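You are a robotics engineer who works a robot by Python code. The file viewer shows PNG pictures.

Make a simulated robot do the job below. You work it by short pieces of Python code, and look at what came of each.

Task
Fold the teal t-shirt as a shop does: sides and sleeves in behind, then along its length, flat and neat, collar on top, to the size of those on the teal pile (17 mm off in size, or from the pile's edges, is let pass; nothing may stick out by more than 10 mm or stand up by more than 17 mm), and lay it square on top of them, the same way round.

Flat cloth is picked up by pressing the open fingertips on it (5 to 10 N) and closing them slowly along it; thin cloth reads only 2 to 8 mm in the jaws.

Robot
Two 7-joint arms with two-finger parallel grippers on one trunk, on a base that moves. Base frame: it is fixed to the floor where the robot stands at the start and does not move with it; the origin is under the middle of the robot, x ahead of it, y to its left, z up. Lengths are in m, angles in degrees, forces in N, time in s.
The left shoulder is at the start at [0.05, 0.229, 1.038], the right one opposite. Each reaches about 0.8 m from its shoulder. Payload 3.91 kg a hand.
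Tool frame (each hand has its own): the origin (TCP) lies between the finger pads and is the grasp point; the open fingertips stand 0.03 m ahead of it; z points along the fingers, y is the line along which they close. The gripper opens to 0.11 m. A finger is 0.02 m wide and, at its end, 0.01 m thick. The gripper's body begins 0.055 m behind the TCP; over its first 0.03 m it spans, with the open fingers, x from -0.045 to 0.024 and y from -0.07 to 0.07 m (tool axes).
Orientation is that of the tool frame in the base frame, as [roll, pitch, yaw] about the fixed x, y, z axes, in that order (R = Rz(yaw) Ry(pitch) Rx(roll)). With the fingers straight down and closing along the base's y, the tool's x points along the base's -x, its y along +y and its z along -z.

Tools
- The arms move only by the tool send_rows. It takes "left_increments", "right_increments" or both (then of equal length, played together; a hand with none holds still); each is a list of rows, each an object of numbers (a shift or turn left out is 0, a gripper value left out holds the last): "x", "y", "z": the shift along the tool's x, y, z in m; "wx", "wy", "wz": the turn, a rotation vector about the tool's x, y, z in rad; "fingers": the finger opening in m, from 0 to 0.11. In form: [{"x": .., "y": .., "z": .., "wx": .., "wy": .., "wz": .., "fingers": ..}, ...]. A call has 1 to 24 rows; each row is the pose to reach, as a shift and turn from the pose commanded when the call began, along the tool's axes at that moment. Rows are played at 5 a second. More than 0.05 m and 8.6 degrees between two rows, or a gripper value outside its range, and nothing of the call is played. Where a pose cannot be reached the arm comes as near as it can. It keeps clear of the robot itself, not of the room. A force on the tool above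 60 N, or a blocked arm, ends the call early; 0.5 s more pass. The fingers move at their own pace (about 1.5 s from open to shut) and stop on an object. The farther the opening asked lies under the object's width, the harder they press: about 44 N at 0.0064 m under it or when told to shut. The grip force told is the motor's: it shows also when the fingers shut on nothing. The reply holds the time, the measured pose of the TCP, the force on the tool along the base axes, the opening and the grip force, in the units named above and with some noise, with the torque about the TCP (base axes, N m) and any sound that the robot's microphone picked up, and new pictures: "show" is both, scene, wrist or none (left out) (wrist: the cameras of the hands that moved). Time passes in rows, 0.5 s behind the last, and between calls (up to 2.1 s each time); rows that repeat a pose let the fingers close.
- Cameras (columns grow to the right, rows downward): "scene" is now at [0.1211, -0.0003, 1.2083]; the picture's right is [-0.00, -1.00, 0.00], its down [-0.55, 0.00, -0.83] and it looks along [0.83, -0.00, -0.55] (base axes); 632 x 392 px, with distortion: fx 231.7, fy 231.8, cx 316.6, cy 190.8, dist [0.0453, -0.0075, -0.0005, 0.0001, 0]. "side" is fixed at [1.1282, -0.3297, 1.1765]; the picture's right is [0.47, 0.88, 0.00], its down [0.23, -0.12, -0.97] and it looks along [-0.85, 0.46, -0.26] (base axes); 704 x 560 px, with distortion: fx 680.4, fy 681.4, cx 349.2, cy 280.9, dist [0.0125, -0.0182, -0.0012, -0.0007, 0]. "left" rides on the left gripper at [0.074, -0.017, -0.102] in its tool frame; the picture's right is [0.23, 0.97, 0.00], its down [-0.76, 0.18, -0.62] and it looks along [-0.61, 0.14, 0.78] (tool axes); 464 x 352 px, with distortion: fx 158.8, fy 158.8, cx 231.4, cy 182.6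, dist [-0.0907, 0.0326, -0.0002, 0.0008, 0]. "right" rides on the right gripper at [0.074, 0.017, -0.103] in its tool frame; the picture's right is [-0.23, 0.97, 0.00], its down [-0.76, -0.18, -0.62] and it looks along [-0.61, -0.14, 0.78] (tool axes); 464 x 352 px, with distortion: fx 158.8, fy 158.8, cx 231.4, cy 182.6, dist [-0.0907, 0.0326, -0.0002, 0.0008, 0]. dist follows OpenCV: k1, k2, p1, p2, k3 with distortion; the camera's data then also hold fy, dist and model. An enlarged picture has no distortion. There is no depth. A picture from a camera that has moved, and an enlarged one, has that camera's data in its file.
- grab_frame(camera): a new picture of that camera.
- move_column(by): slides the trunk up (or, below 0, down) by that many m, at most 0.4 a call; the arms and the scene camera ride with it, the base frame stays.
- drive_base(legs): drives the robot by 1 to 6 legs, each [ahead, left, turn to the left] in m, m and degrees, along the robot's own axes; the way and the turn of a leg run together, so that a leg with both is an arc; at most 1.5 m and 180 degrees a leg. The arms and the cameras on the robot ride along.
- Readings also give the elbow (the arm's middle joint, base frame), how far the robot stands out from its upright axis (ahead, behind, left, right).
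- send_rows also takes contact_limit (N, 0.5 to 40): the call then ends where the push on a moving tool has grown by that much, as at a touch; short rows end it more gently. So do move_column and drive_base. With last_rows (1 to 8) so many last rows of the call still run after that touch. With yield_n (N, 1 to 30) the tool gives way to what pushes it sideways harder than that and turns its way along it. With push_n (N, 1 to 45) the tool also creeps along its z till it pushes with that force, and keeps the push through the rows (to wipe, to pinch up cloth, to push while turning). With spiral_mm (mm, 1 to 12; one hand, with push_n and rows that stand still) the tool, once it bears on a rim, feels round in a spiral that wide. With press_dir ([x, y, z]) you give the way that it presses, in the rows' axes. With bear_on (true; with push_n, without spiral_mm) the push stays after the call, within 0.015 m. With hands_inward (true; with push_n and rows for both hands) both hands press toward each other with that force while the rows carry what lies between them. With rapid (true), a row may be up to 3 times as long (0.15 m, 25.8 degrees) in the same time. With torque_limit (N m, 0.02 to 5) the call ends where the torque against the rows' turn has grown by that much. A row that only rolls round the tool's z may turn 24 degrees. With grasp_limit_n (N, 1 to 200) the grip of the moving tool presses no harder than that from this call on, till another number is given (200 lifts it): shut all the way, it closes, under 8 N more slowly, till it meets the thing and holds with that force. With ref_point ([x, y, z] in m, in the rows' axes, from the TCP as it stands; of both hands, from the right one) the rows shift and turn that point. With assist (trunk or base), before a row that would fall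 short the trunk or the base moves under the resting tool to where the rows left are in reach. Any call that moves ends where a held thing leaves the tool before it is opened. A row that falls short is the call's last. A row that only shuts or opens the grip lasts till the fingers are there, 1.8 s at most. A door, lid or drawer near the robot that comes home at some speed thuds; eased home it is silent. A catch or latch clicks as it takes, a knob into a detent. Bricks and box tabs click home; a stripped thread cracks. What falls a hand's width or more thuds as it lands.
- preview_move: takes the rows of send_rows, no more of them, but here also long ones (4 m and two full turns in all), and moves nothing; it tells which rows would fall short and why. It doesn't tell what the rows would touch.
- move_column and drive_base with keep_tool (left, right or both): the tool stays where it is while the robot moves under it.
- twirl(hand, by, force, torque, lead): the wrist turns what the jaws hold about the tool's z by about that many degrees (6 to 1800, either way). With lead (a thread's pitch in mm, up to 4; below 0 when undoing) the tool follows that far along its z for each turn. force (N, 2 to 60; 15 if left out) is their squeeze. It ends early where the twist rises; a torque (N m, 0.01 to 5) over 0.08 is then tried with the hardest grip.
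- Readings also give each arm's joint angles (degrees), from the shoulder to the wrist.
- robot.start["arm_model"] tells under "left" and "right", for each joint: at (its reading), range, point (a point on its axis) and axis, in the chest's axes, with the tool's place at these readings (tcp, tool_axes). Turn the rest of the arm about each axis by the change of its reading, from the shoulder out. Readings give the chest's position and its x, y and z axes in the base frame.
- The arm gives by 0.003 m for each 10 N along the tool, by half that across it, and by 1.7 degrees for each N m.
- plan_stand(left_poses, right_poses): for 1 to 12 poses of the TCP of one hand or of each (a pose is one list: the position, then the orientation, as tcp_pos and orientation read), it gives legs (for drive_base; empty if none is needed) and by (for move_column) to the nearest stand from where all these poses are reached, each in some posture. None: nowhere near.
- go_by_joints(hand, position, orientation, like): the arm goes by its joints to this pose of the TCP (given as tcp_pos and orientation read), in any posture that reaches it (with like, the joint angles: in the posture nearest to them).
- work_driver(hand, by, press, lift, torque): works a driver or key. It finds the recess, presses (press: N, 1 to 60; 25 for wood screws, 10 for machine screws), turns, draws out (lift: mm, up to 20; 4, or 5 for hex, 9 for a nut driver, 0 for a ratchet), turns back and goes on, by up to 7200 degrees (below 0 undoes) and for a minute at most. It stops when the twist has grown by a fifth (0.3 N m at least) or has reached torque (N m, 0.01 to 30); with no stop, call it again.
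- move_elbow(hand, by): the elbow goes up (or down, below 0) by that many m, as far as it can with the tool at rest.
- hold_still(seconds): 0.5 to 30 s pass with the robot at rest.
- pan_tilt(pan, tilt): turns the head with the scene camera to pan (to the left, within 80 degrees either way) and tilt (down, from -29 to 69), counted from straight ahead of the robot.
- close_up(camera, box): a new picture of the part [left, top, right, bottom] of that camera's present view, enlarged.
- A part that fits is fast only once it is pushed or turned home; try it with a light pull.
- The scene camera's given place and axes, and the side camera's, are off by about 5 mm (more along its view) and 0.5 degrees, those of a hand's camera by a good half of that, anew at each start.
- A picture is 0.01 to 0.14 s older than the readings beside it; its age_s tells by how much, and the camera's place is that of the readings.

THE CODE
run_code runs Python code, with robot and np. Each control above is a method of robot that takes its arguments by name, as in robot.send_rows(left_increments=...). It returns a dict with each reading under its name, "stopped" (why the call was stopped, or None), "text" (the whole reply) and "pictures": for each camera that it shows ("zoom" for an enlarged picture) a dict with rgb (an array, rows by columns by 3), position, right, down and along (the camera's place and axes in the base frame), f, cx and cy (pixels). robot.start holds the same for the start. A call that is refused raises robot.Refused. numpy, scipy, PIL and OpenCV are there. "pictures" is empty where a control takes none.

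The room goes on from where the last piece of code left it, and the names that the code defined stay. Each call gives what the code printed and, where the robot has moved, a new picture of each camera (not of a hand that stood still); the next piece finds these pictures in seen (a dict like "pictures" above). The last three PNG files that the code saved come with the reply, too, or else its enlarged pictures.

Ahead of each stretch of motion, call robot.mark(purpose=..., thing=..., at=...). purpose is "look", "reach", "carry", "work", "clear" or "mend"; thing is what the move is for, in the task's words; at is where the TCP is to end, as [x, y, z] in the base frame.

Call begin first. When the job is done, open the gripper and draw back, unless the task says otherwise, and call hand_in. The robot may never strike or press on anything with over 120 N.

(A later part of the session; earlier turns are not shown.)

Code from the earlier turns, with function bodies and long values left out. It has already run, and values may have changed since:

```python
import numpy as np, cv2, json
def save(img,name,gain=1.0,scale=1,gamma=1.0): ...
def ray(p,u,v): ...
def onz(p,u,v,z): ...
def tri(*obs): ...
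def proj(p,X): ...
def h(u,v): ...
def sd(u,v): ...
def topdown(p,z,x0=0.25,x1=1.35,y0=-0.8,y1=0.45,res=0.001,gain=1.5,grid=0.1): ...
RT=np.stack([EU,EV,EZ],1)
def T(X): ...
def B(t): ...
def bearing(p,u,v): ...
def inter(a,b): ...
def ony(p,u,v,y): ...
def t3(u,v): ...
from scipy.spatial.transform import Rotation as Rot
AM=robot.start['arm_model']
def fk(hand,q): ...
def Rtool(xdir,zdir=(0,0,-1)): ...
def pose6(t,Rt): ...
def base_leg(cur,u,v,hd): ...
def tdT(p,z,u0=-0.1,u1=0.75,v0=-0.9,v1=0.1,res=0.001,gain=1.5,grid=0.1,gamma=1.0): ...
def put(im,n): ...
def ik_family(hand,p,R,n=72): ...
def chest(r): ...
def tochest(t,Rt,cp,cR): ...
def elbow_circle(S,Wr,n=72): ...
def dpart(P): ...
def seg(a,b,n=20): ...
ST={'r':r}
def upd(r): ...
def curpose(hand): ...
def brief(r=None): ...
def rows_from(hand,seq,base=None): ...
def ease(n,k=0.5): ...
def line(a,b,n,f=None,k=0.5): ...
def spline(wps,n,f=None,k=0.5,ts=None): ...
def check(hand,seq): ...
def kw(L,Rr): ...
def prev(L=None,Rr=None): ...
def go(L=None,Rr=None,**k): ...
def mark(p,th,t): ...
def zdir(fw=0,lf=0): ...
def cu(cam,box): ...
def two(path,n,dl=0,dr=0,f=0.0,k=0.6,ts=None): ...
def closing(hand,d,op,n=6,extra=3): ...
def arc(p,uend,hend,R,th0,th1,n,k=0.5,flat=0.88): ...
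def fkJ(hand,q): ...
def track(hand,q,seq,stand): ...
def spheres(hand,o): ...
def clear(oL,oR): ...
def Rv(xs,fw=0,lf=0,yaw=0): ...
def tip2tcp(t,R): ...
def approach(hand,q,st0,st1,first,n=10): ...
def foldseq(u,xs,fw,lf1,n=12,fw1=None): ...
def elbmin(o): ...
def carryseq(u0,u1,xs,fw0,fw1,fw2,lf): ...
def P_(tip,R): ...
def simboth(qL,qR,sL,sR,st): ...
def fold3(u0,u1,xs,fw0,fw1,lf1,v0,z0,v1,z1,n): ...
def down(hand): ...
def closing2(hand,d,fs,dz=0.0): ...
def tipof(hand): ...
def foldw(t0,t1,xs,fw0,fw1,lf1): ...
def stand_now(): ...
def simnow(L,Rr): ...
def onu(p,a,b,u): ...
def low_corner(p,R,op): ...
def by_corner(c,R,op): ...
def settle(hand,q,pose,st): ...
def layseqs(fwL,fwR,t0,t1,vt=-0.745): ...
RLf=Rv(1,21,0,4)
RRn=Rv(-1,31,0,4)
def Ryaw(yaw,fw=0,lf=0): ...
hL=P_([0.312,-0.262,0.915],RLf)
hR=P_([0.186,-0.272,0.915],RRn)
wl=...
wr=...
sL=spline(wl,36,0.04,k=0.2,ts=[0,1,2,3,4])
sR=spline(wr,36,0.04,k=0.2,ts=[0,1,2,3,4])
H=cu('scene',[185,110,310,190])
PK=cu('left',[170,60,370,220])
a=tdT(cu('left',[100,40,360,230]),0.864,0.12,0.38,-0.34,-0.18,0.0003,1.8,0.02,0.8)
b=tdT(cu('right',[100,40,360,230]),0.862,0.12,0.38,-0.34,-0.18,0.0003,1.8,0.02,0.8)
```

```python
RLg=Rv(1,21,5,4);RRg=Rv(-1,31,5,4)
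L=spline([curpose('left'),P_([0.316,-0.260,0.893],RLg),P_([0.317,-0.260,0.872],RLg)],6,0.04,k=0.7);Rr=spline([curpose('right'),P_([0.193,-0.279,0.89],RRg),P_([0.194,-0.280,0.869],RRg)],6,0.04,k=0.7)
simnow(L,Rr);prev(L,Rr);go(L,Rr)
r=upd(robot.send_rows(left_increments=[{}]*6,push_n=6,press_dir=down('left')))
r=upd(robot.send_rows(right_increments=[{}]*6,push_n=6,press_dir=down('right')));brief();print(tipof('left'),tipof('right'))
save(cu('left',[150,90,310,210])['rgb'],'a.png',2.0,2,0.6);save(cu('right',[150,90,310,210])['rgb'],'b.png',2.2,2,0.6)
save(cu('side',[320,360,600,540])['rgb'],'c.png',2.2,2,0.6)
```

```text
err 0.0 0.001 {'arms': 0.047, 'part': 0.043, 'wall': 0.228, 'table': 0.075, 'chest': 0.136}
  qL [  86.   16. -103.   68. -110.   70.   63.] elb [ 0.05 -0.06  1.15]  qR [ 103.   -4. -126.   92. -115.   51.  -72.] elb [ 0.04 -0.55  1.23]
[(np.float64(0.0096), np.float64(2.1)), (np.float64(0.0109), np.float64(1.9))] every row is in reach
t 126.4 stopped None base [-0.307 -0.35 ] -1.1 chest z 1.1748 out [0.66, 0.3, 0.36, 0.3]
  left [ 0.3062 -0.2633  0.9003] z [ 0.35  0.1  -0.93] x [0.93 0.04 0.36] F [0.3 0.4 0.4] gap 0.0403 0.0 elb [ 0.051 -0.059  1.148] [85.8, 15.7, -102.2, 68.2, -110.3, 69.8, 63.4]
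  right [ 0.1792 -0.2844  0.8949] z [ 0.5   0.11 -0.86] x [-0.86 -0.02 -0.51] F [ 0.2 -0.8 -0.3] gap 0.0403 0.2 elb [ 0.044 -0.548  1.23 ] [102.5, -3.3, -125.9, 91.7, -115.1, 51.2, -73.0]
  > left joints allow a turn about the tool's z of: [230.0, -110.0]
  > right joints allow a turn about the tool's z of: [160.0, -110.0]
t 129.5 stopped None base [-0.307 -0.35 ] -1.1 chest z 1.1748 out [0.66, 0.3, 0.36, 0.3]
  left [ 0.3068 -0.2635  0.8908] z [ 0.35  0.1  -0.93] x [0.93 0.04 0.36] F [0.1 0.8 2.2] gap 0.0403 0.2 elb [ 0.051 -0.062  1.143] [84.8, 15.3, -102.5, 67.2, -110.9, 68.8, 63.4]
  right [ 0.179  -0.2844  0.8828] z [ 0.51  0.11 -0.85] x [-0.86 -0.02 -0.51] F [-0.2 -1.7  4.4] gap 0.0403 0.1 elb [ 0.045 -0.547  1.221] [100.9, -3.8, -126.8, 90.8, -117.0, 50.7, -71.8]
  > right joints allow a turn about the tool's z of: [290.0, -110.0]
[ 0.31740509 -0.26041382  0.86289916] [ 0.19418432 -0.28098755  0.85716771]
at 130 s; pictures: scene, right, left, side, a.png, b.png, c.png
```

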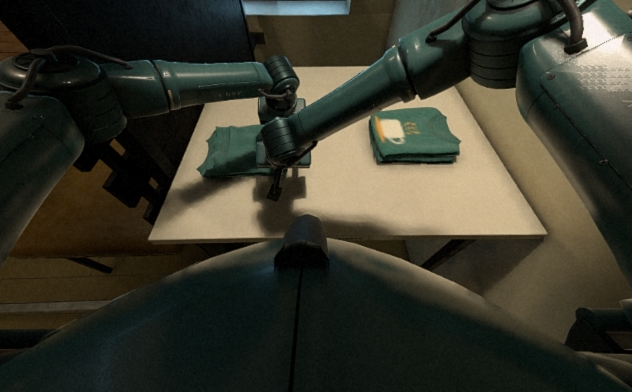

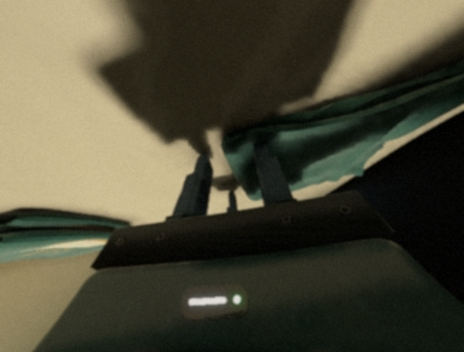

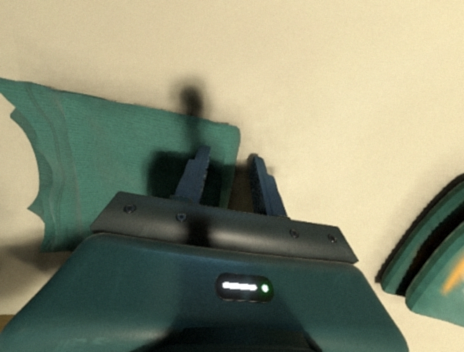

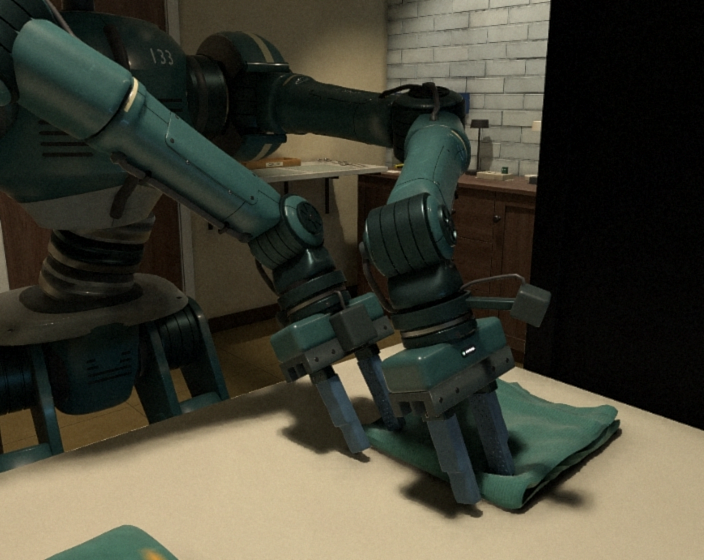

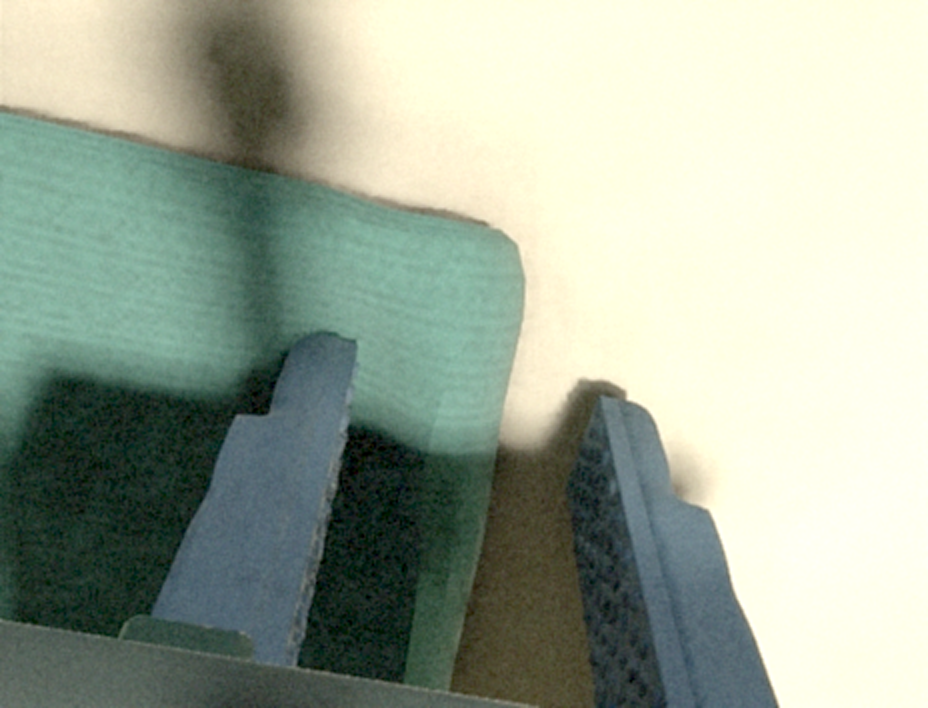

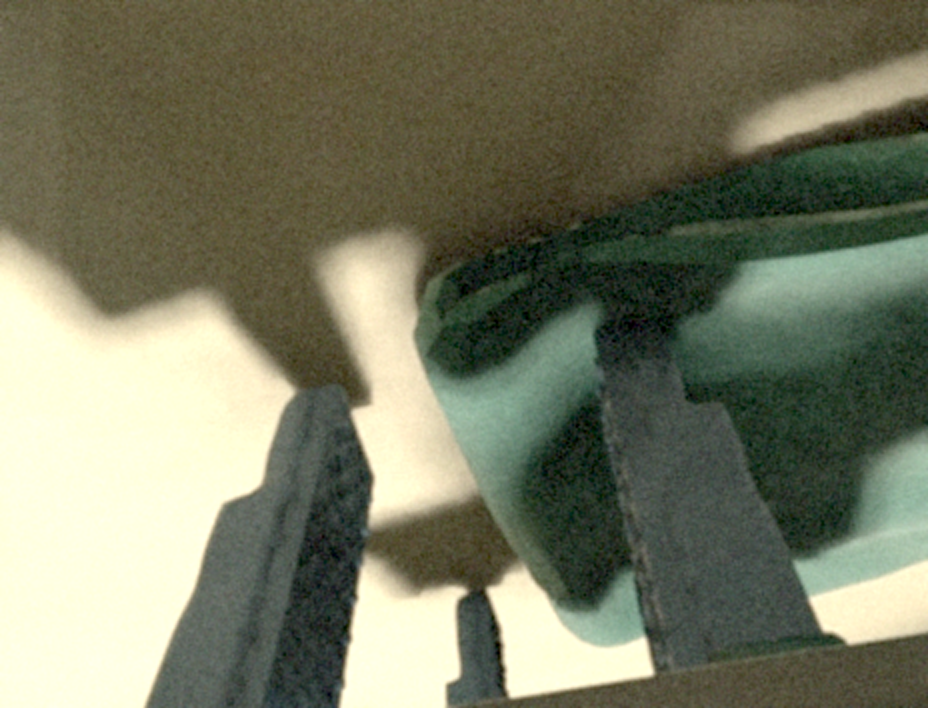

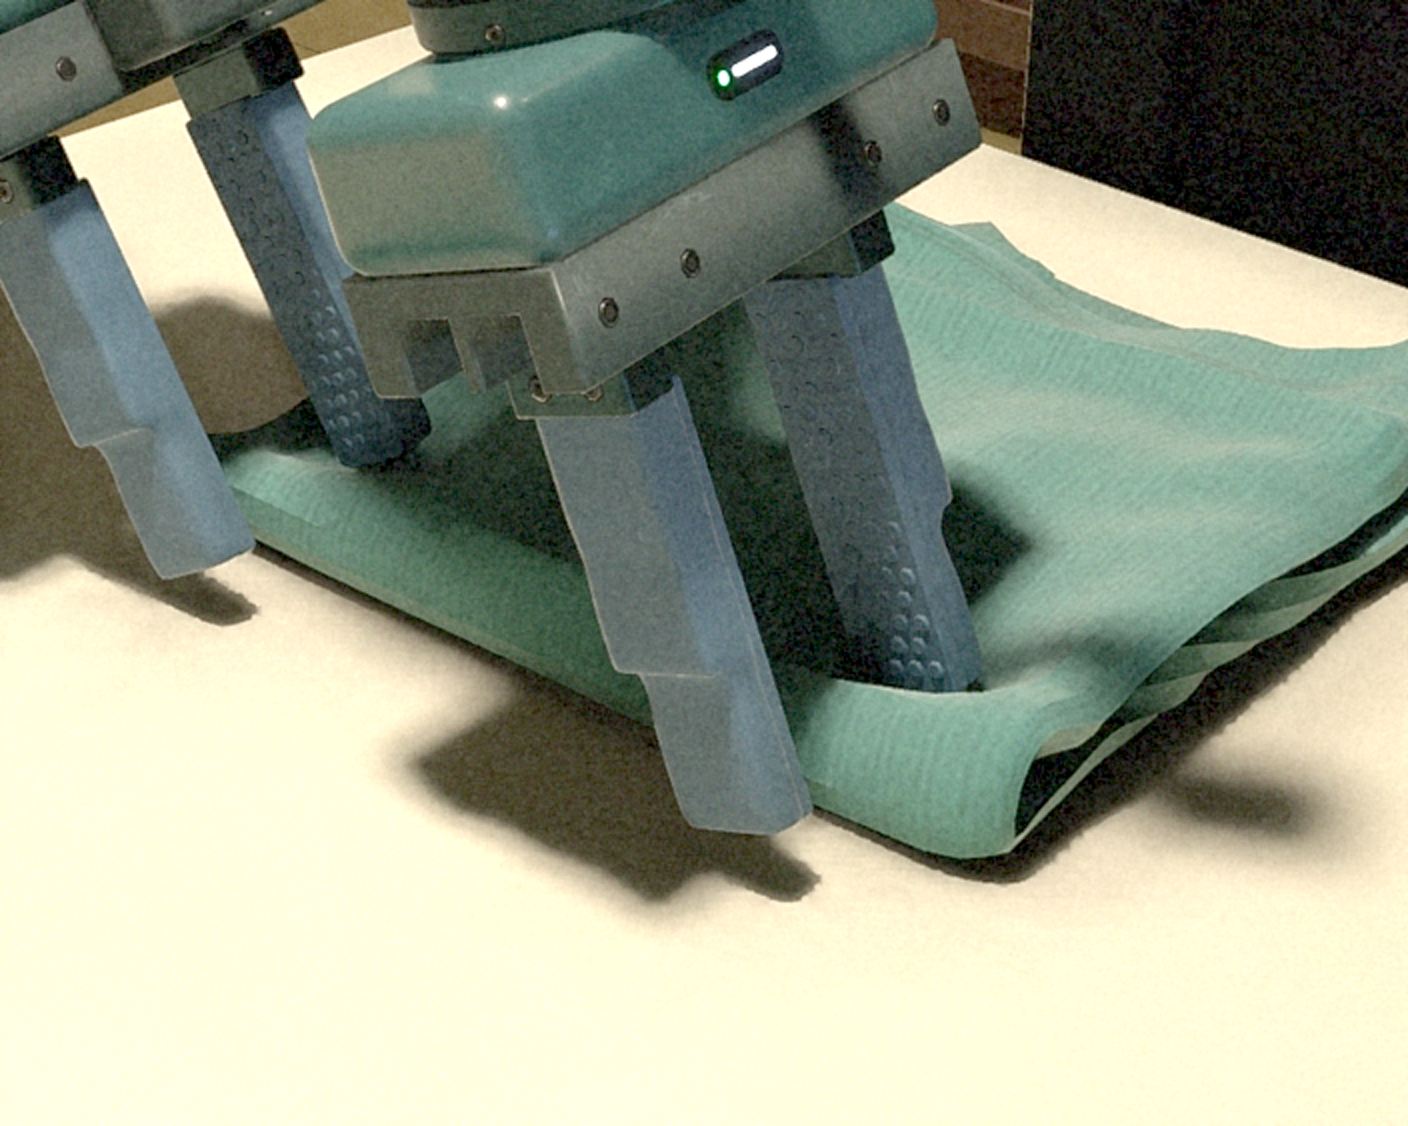

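```python
def yv(hand):
    y=curpose(hand)[1][:,1];return y if y[1]>0 else -y
fs=[0.035,0.030,0.025,0.020,0.014,0.008,0.0]
go(closing2('left',yv('left')*0.0145,fs,0.0018),closing2('right',yv('right')*0.0145,fs,0.0008));print(tipof('left'),tipof('right'))
save(cu('left',[150,90,310,210])['rgb'],'a.png',2.0,2,0.6);save(cu('right',[150,90,310,210])['rgb'],'b.png',2.2,2,0.6)
save(cu('side',[320,360,600,540])['rgb'],'c.png',2.2,2,0.6)
```

```text
t 131.9 stopped None base [-0.307 -0.35 ] -1.1 chest z 1.1747 out [0.66, 0.3, 0.37, 0.3]
  left [ 0.3052 -0.2501  0.8921] z [ 0.36  0.1  -0.93] x [0.93 0.04 0.36] F [ 0.3 -0.8  5.4] gap 0.0083 12.4 elb [ 0.048 -0.049  1.145] [85.1, 17.7, -102.6, 69.5, -111.3, 68.5, 63.2]
  right [ 0.1781 -0.2709  0.8838] z [ 0.52  0.11 -0.85] x [-0.85 -0.02 -0.52] F [ 0.6 -2.7  6.1] gap 0.0078 8.2 elb [ 0.044 -0.534  1.218] [100.3, -6.1, -126.1, 88.6, -116.1, 51.8, -72.0]
  > left joints allow a turn about the tool's z of: [230.0, -130.0]
  > right joints allow a turn about the tool's z of: [290.0, -110.0]
[ 0.31594034 -0.24706942  0.86425562] [ 0.19355184 -0.26765007  0.85828857]
at 132 s; pictures: scene, right, left, side, a.png, b.png, c.png
```

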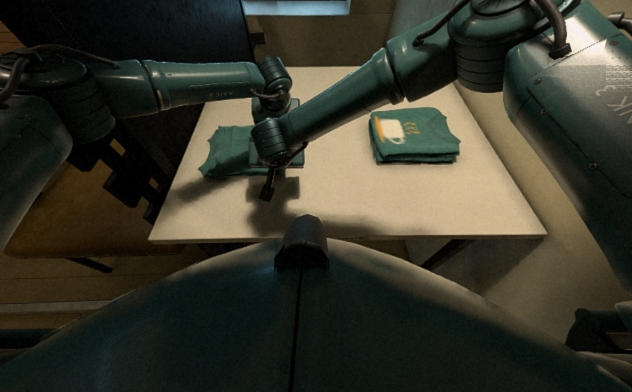

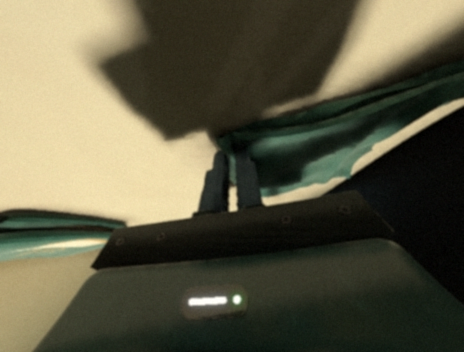

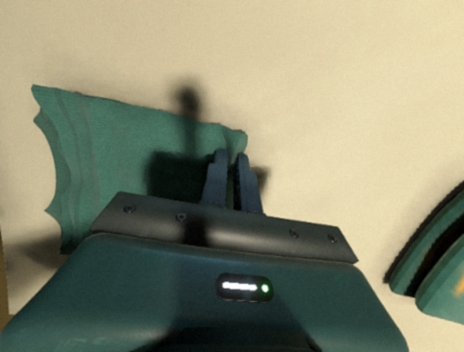

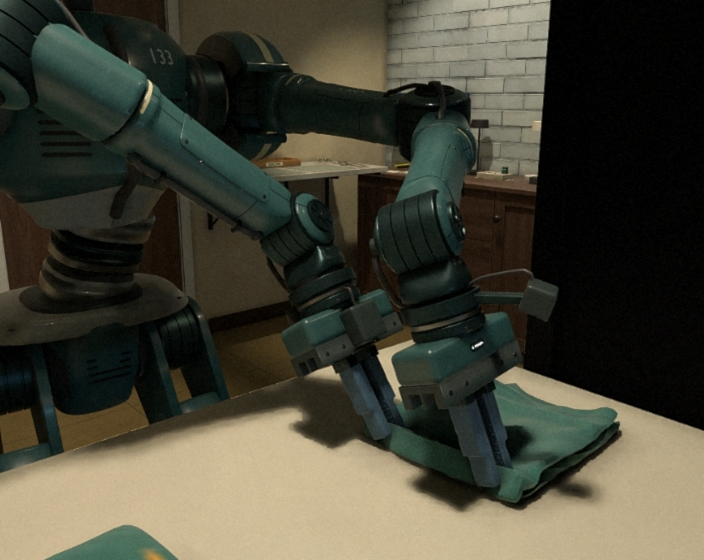

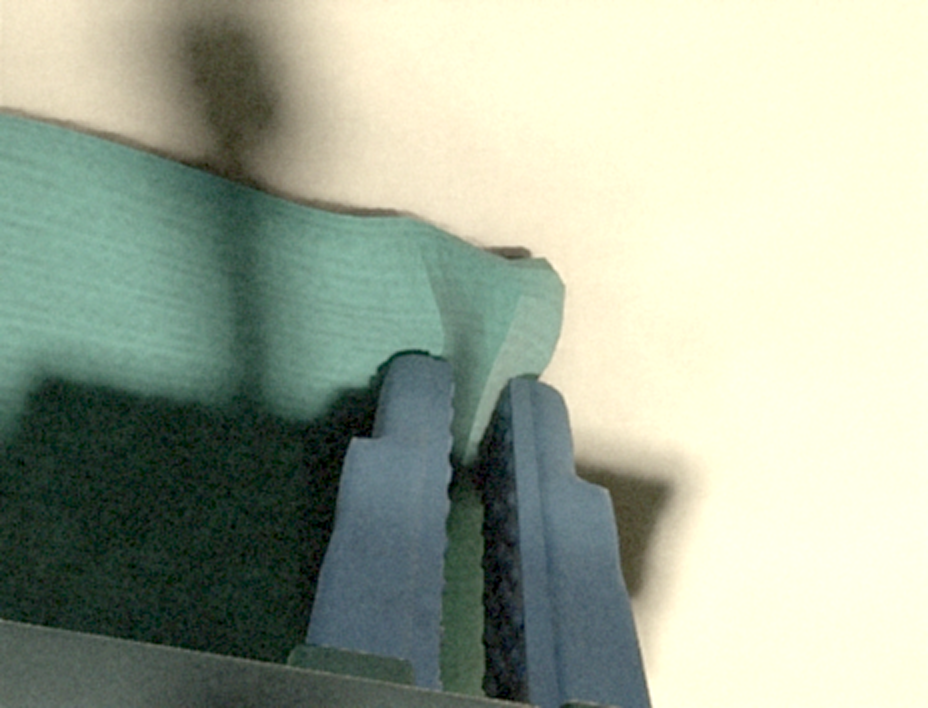

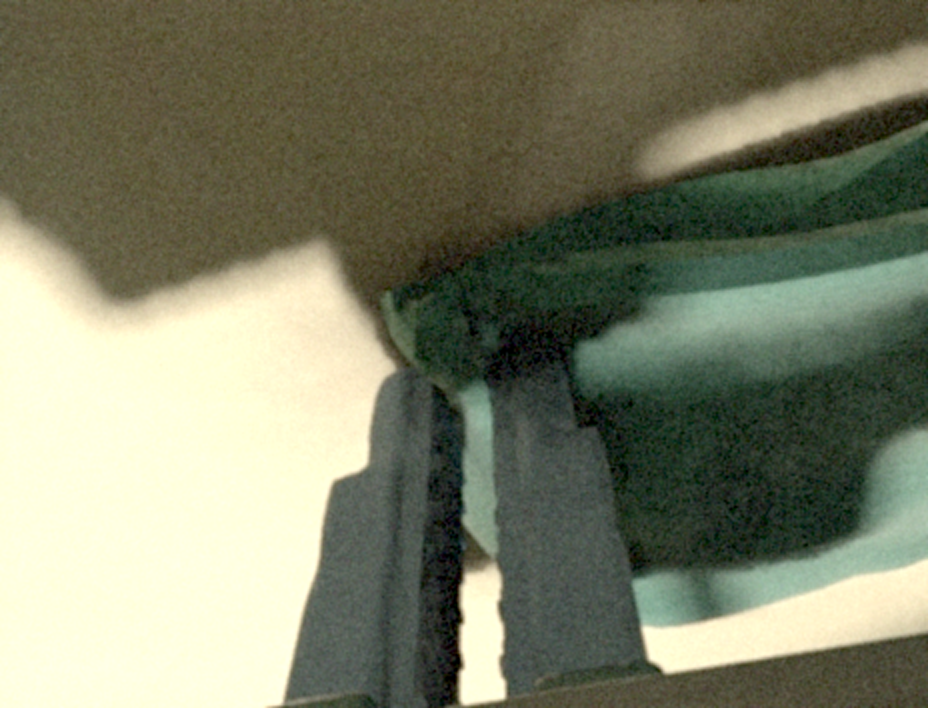

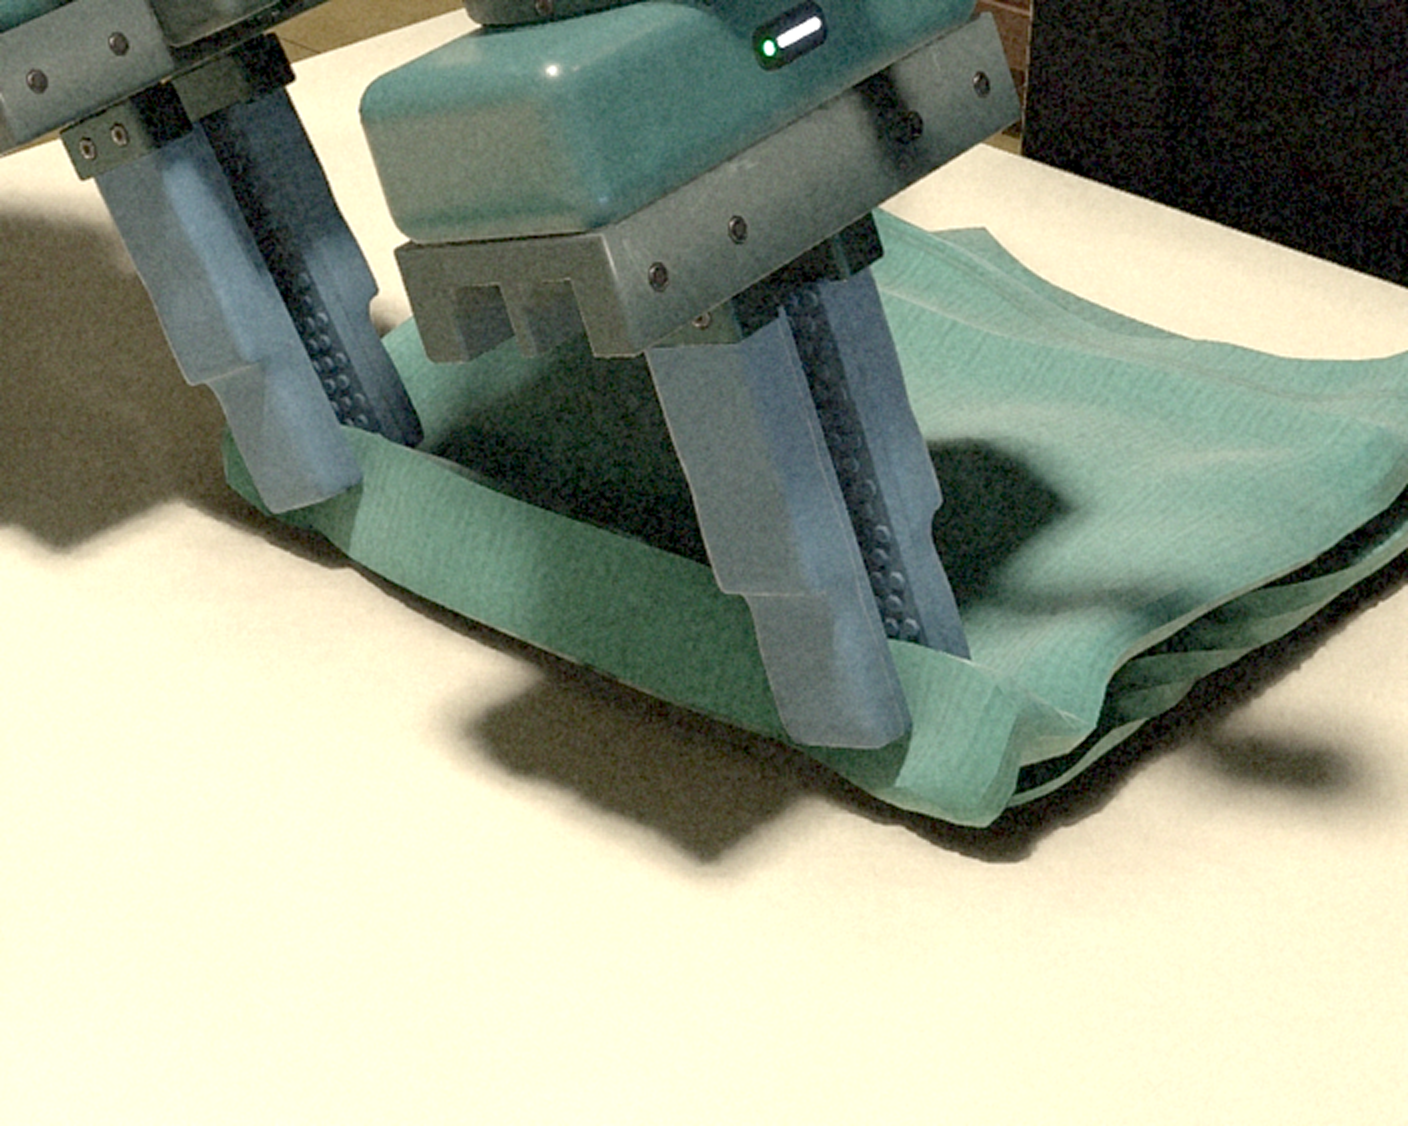

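```python
print(brief() if callable(brief) else None)
```

```text
t 131.9 stopped None base [-0.307 -0.35 ] -1.1 chest z 1.1747 out [0.66, 0.3, 0.37, 0.3]
  left [ 0.3052 -0.2501  0.8921] z [ 0.36  0.1  -0.93] x [0.93 0.04 0.36] F [ 0.3 -0.8  5.4] gap 0.0083 12.4 elb [ 0.048 -0.049  1.145] [85.1, 17.7, -102.6, 69.5, -111.3, 68.5, 63.2]
  right [ 0.1781 -0.2709  0.8838] z [ 0.52  0.11 -0.85] x [-0.85 -0.02 -0.52] F [ 0.6 -2.7  6.1] gap 0.0078 8.2 elb [ 0.044 -0.534  1.218] [100.3, -6.1, -126.1, 88.6, -116.1, 51.8, -72.0]
  > left joints allow a turn about the tool's z of: [230.0, -130.0]
  > right joints allow a turn about the tool's z of: [290.0, -110.0]
None
at 132 s; pictures: none, as the robot has not moved
```

```python
Ps=robot.grab_frame(camera='scene')['pictures']['scene']
Pl=robot.grab_frame(camera='left')['pictures']['left']
Pr=robot.grab_frame(camera='right')['pictures']['right']
save(Ps['rgb'],'a.png',scale=2);save(Pl['rgb'],'b.png',scale=2);save(Pr['rgb'],'c.png',scale=2)
```

```text
at 132 s; pictures: a.png, b.png, c.png
```

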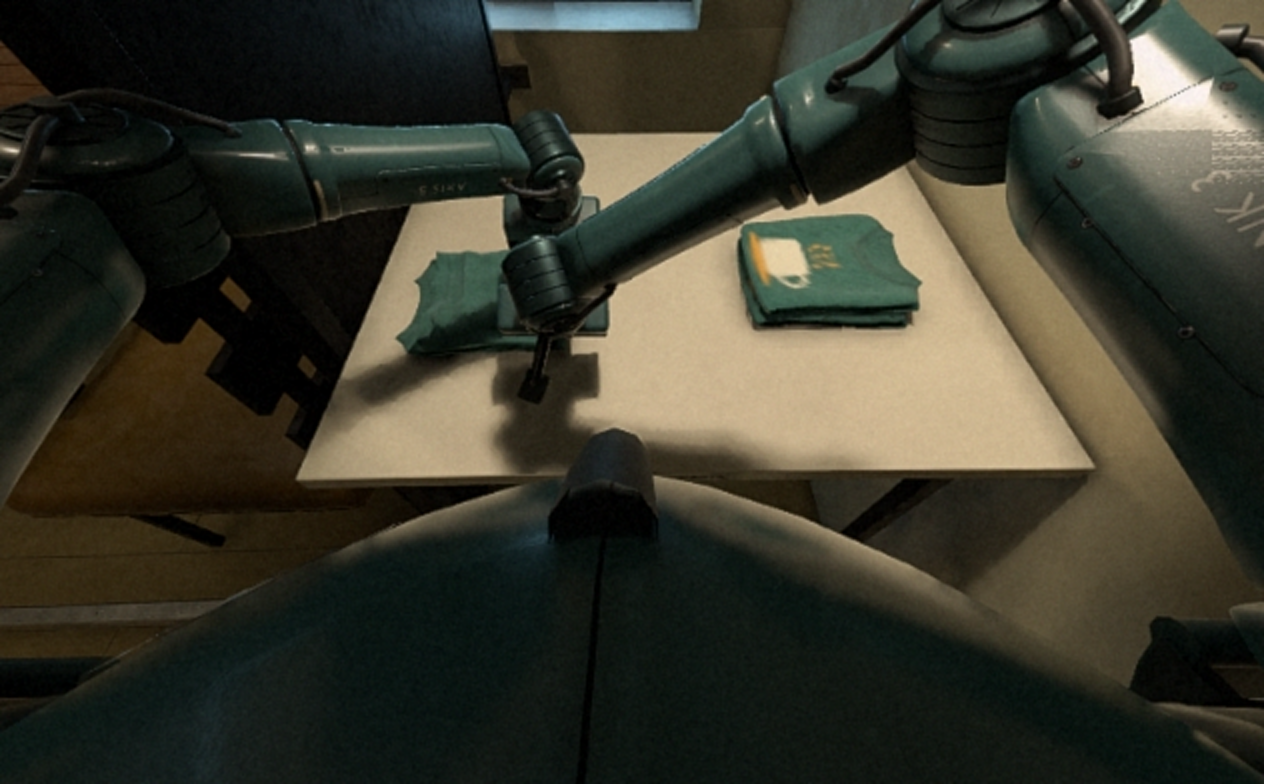

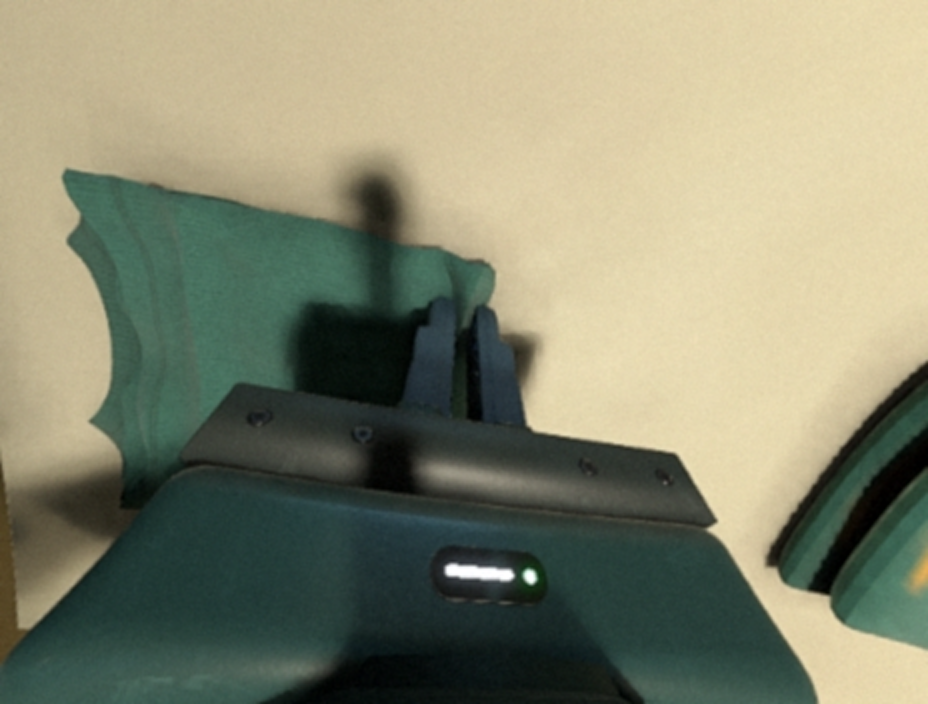

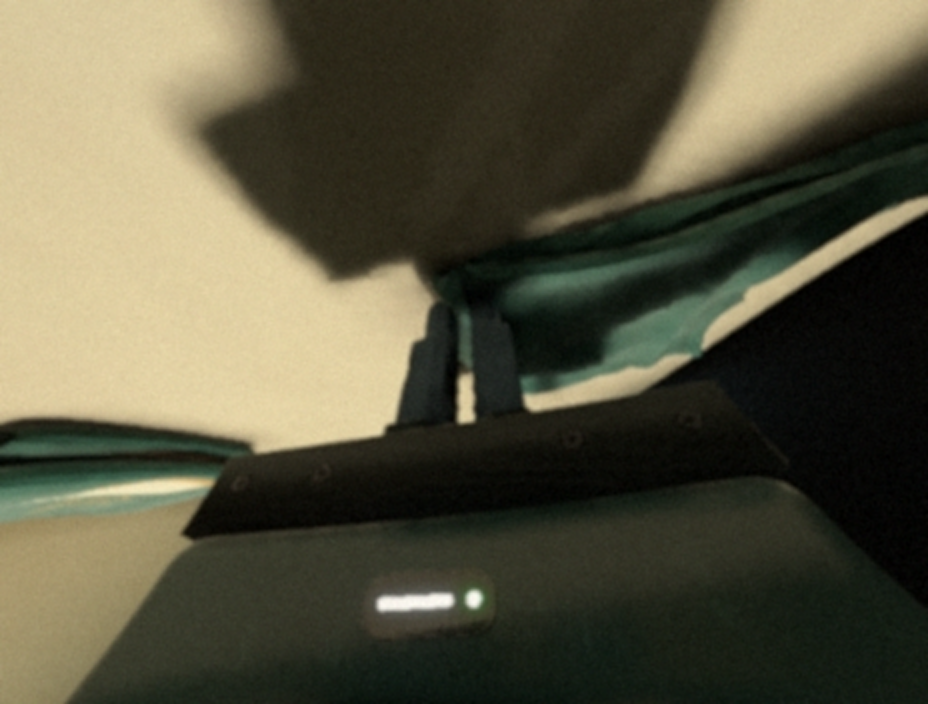

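```python
tl,tr=tipof('left'),tipof('right');print(tl,tr)
RL0,RR0=curpose('left')[1],curpose('right')[1]
dl=np.array([0.008,-0.015,0.25])
L=spline([P_(tl,RL0),P_(tl+[0.002,0.008,0.10],RL0),P_(tl+dl,Rv(1,21,0,4))],14,0.0)
Rr=spline([P_(tr,RR0),P_(tr+[0.002,0.008,0.10],RR0),P_(tr+dl,Rv(-1,31,0,4))],14,0.0)
qL,qR=simnow(L,Rr);prev(L,Rr)
# carry
a=np.array([0.345,-0.515,1.125]);b=a-[0.1225,0.02,0.006]
L2=line(L[-1][:2],P_(a,Rv(1,21,-40,3)),14,0.0);R2=line(Rr[-1][:2],P_(b,Rv(-1,31,-40,3)),14,0.0)
st=stand_now();print(st)
qL,qR=simboth(qL,qR,L2,R2,st)
sts=[(st[0],st[1],st[2]-26*s,st[3]) for s in np.linspace(0,1,10)]
qL,qR=simboth(qL,qR,[L2[-1]]*10,[R2[-1]]*10,sts)
sL,sR=layseqs(21,31,62,44)
L3=line(L2[-1][:2],sL[0],10);R3=line(R2[-1][:2],sR[0],10)
qL,qR=simboth(qL,qR,L3,R3,sts[-1])
qL,qR=simboth(qL,qR,spline(sL,16),spline(sR,16),sts[-1])
```

```text
[ 0.31594034 -0.24706942  0.86425562] [ 0.19355184 -0.26765007  0.85828857]
err 0.001 0.001 {'arms': 0.04, 'part': 0.043, 'wall': 0.203, 'table': 0.074, 'chest': 0.137}
  qL [106.  16. -90.  63. -95.  88.  52.] elb [ 0.04 -0.06  1.26]  qR [ 124.    2. -107.   87.  -85.   71. -100.] elb [-0.   -0.57  1.35]
[(np.float64(0.0229), np.float64(0.7)), (np.float64(0.0229), np.float64(0.7))] every row is in reach
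(np.float64(-0.3073460252743929), np.float64(-0.3481388526838569), np.float64(-0.9282373748556925), np.float64(1.1747))
err 0.0 0.001 {'arms': 0.041, 'part': 0.06, 'wall': 0.117, 'table': 0.282, 'chest': 0.132}
  qL [ 97.  -7. -76.  39. -89.  59.  57.] elb [ 0.05 -0.18  1.22]  qR [ 134.   18. -127.  104.  -97.   86. -120.] elb [-0.04 -0.66  1.38]
err 0.0 0.0 {'arms': 0.047, 'part': 0.058, 'wall': 0.117, 'table': 0.282, 'chest': 0.116}
  qL [ 97.  39. -81.  82. -98.  61.  83.] elb [ 0.15 -0.12  1.21]  qR [ 126.  -11. -115.   77.  -97.   78. -135.] elb [-0.11 -0.62  1.34]
err 0.0 0.0 {'arms': 0.046, 'part': 0.068, 'wall': 0.057, 'table': 0.185, 'chest': 0.118}
  qL [ 88.   1. -75.  35. -98.  33.  73.] elb [ 0.11 -0.32  1.17]  qR [ 117.    7. -127.   82. -126.   75. -144.] elb [-0.12 -0.72  1.3 ]
err 0.001 0.001 {'arms': 0.046, 'part': 0.039, 'wall': 0.059, 'table': 0.057, 'chest': 0.104}
  qL [  76.   42.  -88.   83. -113.   34.   88.] elb [ 0.14 -0.1   1.11]  qR [  95.  -20. -121.   68. -123.   81. -123.] elb [-0.06 -0.6   1.19]
at 132 s; pictures: scene, side
```

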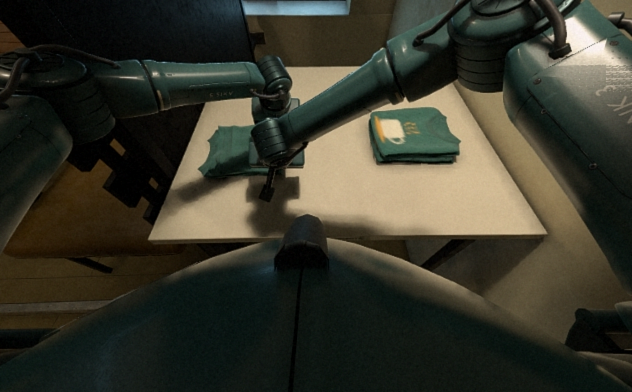

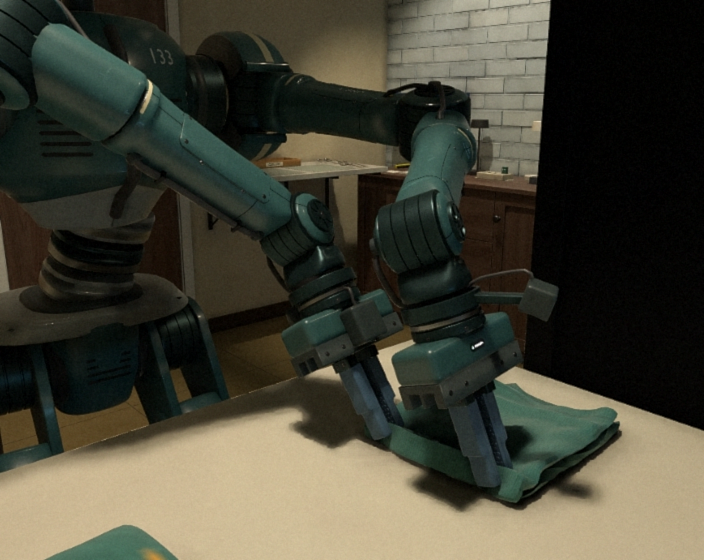

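```python
mark('carry','folded teal t-shirt',L[-1][0])
r=go(L,Rr)
Ps=robot.grab_frame(camera='scene')['pictures']['scene']
print(tipof('left'),tipof('right'))
```

```text
t 135.2 stopped None base [-0.307 -0.35 ] -1.1 chest z 1.1741 out [0.67, 0.3, 0.35, 0.3]
  left [ 0.3157 -0.262   1.1392] z [ 0.35  0.03 -0.94] x [0.94 0.06 0.35] F [-0.9  0.2  0.3] gap 0.0078 10.0 elb [ 0.041 -0.06   1.255] [105.5, 15.6, -89.3, 62.2, -95.3, 88.9, 51.1]
  right [ 0.1882 -0.2833  1.1306] z [ 0.51  0.04 -0.86] x [-0.86 -0.06 -0.51] F [ 1.4 -0.7 -0.9] gap 0.0044 43.9 elb [ 0.002 -0.574  1.341] [123.6, 2.1, -106.8, 87.2, -85.8, 70.7, -100.2]
  > left joints allow a turn about the tool's z of: [220.0, -120.0]
  > right joints allow a turn about the tool's z of: [90.0, -70.0]
[ 0.32607207 -0.26101293  1.11108261] [ 0.20350446 -0.28205988  1.10480479]
at 135 s; pictures: scene, right, left, side
```

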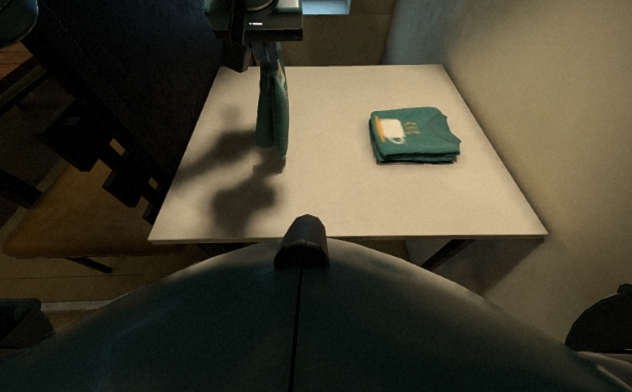

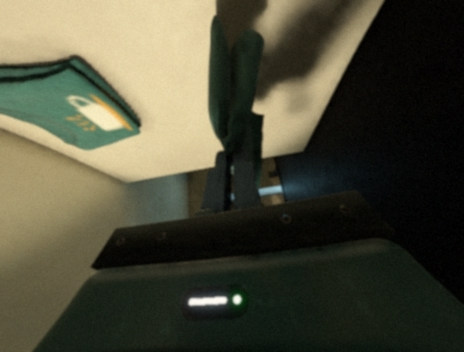

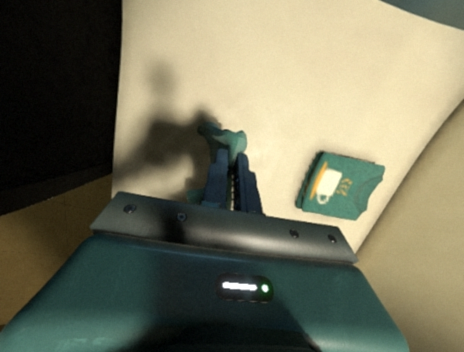

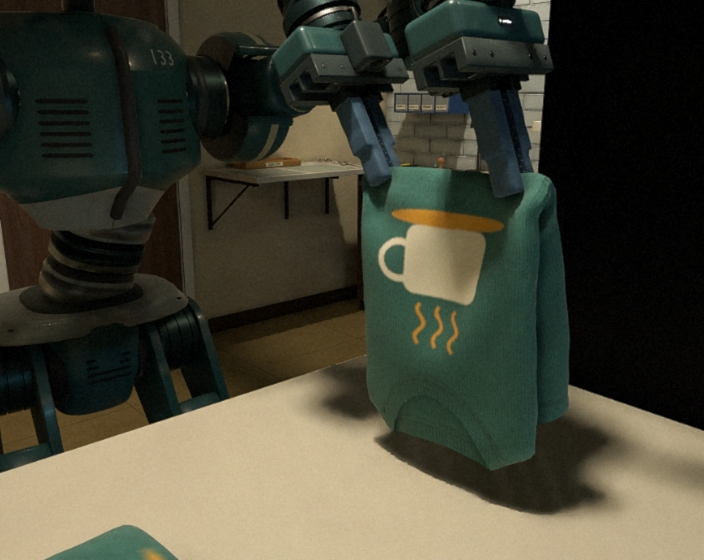

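```python
Z1=cu('side',[330,140,610,490]);save(Z1['rgb'],'a.png',gain=1.6)
Z2=cu('scene',[200,20,360,190]);save(Z2['rgb'],'b.png',gain=1.8)
Z3=cu('right',[160,0,320,200]);save(Z3['rgb'],'c.png',gain=1.8)
print(Z1['rgb'].shape,Z2['rgb'].shape,Z3['rgb'].shape)
H1={k:seen[k] for k in seen}
```

```text
(563, 704, 3) (389, 632, 3) (354, 464, 3)
at 137 s; pictures: a.png, b.png, c.png
```

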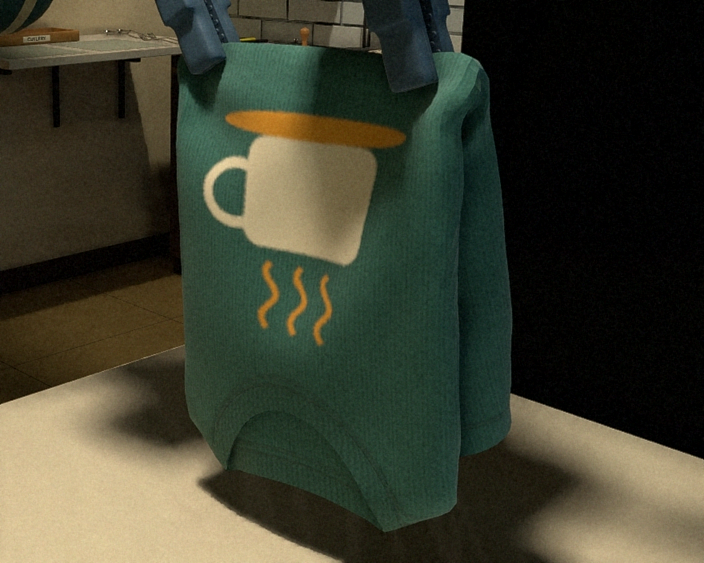

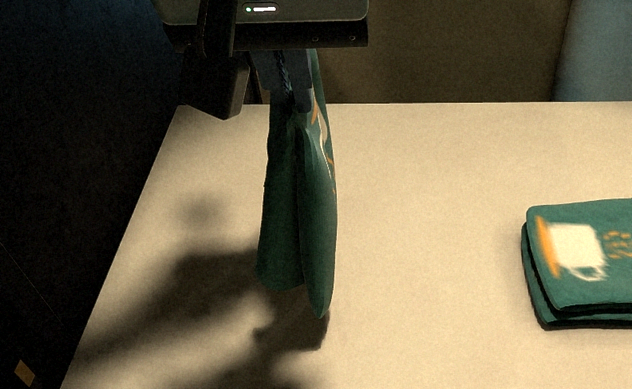

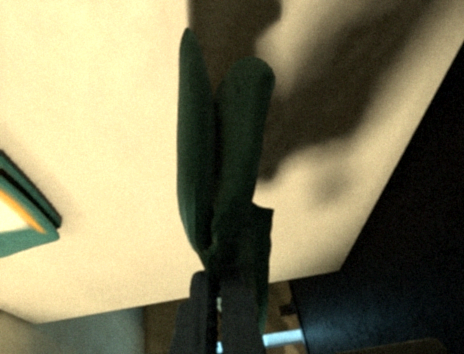

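```python
def TT(*o):
    X,e=tri(*o);return T(X).round(4),np.round(e,4)
print('near shoulder',TT((Z1,187,415),(Z2,321,317),(Z3,188,30)))
def onpl(p,a,b,P0,n):
    o,d=ray(p,a,b);o=T(o);d=d@RT;n=np.array(n,float);return (o+d*((np.array(P0)-o)@n)/(d@n)).round(4)
tl,tr=tipof('left'),tipof('right')
e=(tl-tr);e[2]=0;e/=np.linalg.norm(e);n=np.array([-e[1],e[0],0])
for off in (0,-0.015):
  print('off',off)
  for nm,(a,b) in dict(foldnear=(180,55),foldmid=(300,46),foldfar=(478,60),tipR=(205,72),tipL=(412,92),nearsh=(187,415),neartip=(224,469),fartip=(385,531),farsh=(456,512),sauc1=(226,118),sauc2=(407,137),nearmid=(178,250),farmid=(462,280)).items():
    print(nm,onpl(Z1,a,b,tr+n*off,n))
print(tl,tr)
```

```text
near shoulder (array([ 0.1777, -0.2769,  0.8994]), array([0.0024, 0.0022, 0.0002]))
off 0
foldnear [ 0.1774 -0.2865  1.1123]
foldmid [ 0.2521 -0.2737  1.1219]
foldfar [ 0.3435 -0.258   1.1215]
tipR [ 0.1942 -0.2837  1.1044]
tipL [ 0.313  -0.2633  1.1045]
nearsh [ 0.184  -0.2854  0.9028]
neartip [ 0.2109 -0.2808  0.8769]
fartip [ 0.3127 -0.2633  0.8755]
farsh [ 0.3497 -0.257   0.9   ]
sauc1 [ 0.2083 -0.2812  1.0812]
sauc2 [ 0.3119 -0.2634  1.0831]
nearmid [ 0.1768 -0.2867  1.0023]
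farmid [ 0.3438 -0.258   1.0189]
off -0.015
foldnear [ 0.1916 -0.2993  1.1143]
foldmid [ 0.2638 -0.2869  1.1236]
foldfar [ 0.3524 -0.2717  1.1233]
tipR [ 0.2078 -0.2965  1.1067]
tipL [ 0.3228 -0.2768  1.1068]
nearsh [ 0.1979 -0.2982  0.9115]
neartip [ 0.224  -0.2938  0.8865]
fartip [ 0.3226 -0.2768  0.8851]
farsh [ 0.3583 -0.2707  0.9088]
sauc1 [ 0.2214 -0.2942  1.0842]
sauc2 [ 0.3217 -0.277   1.0861]
nearmid [ 0.1909 -0.2994  1.0078]
farmid [ 0.3526 -0.2717  1.024 ]
[ 0.32607207 -0.26101293  1.11108261] [ 0.20350446 -0.28205988  1.10480479]
at 137 s; pictures: none, as the robot has not moved
```

```python
print(AM['right']['range'])
def mid2(c,dv,dz,t,yaw=3,du=0.1235):
    c=np.array(c,float);d=np.array([du,dv,dz])/2
    return P_(c+d,Rv(1,21,-t,yaw)),P_(c-d,Rv(-1,31,-t,yaw))
def laypath(z0=1.125,v0=-0.745):
    W=[mid2([0.304,v0,z0],0.0065,0.006,58),mid2([0.302,v0+0.035,1.065],0.007,0.005,57),mid2([0.298,-0.635,0.985],0.009,0.003,52),mid2([0.293,-0.54,0.915],0.0125,0.0,44)]
    return [w[0] for w in W],[w[1] for w in W]
st=stand_now()
qL0,qR0=ST['r']['left_joint angles'],ST['r']['right_joint angles']
for turn in (20,23,26):
    print('== ride',turn)
    Rz=Rot.from_euler('z',-turn,degrees=True).as_matrix();c=np.array([st[0],st[1],0])
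    pl=(Rz@(curpose('left')[0]-c)+c,Rz@curpose('left')[1]);pr=(Rz@(curpose('right')[0]-c)+c,Rz@curpose('right')[1])
    s2=(st[0],st[1],st[2]-turn,st[3]);print(pl[0].round(3),pr[0].round(3))
    sL,sR=laypath()
    qL,qR=simboth(qL0,qR0,line(pl,sL[0],16),line(pr,sR[0],16),s2)
    qL,qR=simboth(qL,qR,spline(sL,16),spline(sR,16),s2)
```

```text
[[-66.0, 170.0], [-23.0, 147.0], [-147.0, 147.0], [2.0, 144.0], [-164.0, 164.0], [-115.0, 115.0], [-172.0, 172.0]]
== ride 20
[ 0.308 -0.48   1.139] [ 0.181 -0.456  1.131]
err 0.014 0.001 {'arms': 0.033, 'part': 0.142, 'wall': 0.036, 'table': 0.214, 'chest': 0.109}
  qL [ 96. -17. -90.   8. -64.  39.  50.] elb [ 0.05 -0.36  1.21]  qR [ 122.   16. -126.   89. -122.   77. -144.] elb [-0.12 -0.74  1.32]
err 0.01 0.001 {'arms': 0.037, 'part': 0.106, 'wall': 0.037, 'table': 0.071, 'chest': 0.109}
  qL [  97.   21. -126.   71.  -86.   14.   88.] elb [ 0.13 -0.17  1.2 ]  qR [  97.   -7. -123.   79. -125.   82. -118.] elb [-0.04 -0.63  1.2 ]
== ride 23
[ 0.3   -0.512  1.139] [ 0.174 -0.482  1.131]
err 0.001 0.001 {'arms': 0.041, 'part': 0.162, 'wall': 0.048, 'table': 0.214, 'chest': 0.12}
  qL [ 94. -13. -70.  13. -89.  40.  56.] elb [ 0.07 -0.36  1.2 ]  qR [ 122.   12. -127.   85. -120.   74. -145.] elb [-0.13 -0.73  1.32]
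err 0.0 0.001 {'arms': 0.047, 'part': 0.07, 'wall': 0.049, 'table': 0.071, 'chest': 0.124}
  qL [  77.   32.  -89.   75. -111.   34.   86.] elb [ 0.14 -0.13  1.11]  qR [  97.  -12. -123.   76. -124.   80. -120.] elb [-0.05 -0.63  1.2 ]
== ride 26
[ 0.29  -0.543  1.139] [ 0.167 -0.507  1.131]
err 0.001 0.001 {'arms': 0.041, 'part': 0.183, 'wall': 0.059, 'table': 0.214, 'chest': 0.148}
  qL [ 92.  -1. -75.  31. -96.  39.  71.] elb [ 0.11 -0.33  1.19]  qR [ 121.    7. -127.   81. -119.   72. -146.] elb [-0.13 -0.72  1.32]
err 0.001 0.001 {'arms': 0.047, 'part': 0.065, 'wall': 0.06, 'table': 0.071, 'chest': 0.114}
  qL [  76.   37.  -88.   79. -114.   35.   89.] elb [ 0.14 -0.13  1.11]  qR [  97.  -16. -124.   73. -122.   78. -121.] elb [-0.06 -0.62  1.2 ]
at 137 s; pictures: none, as the robot has not moved
```

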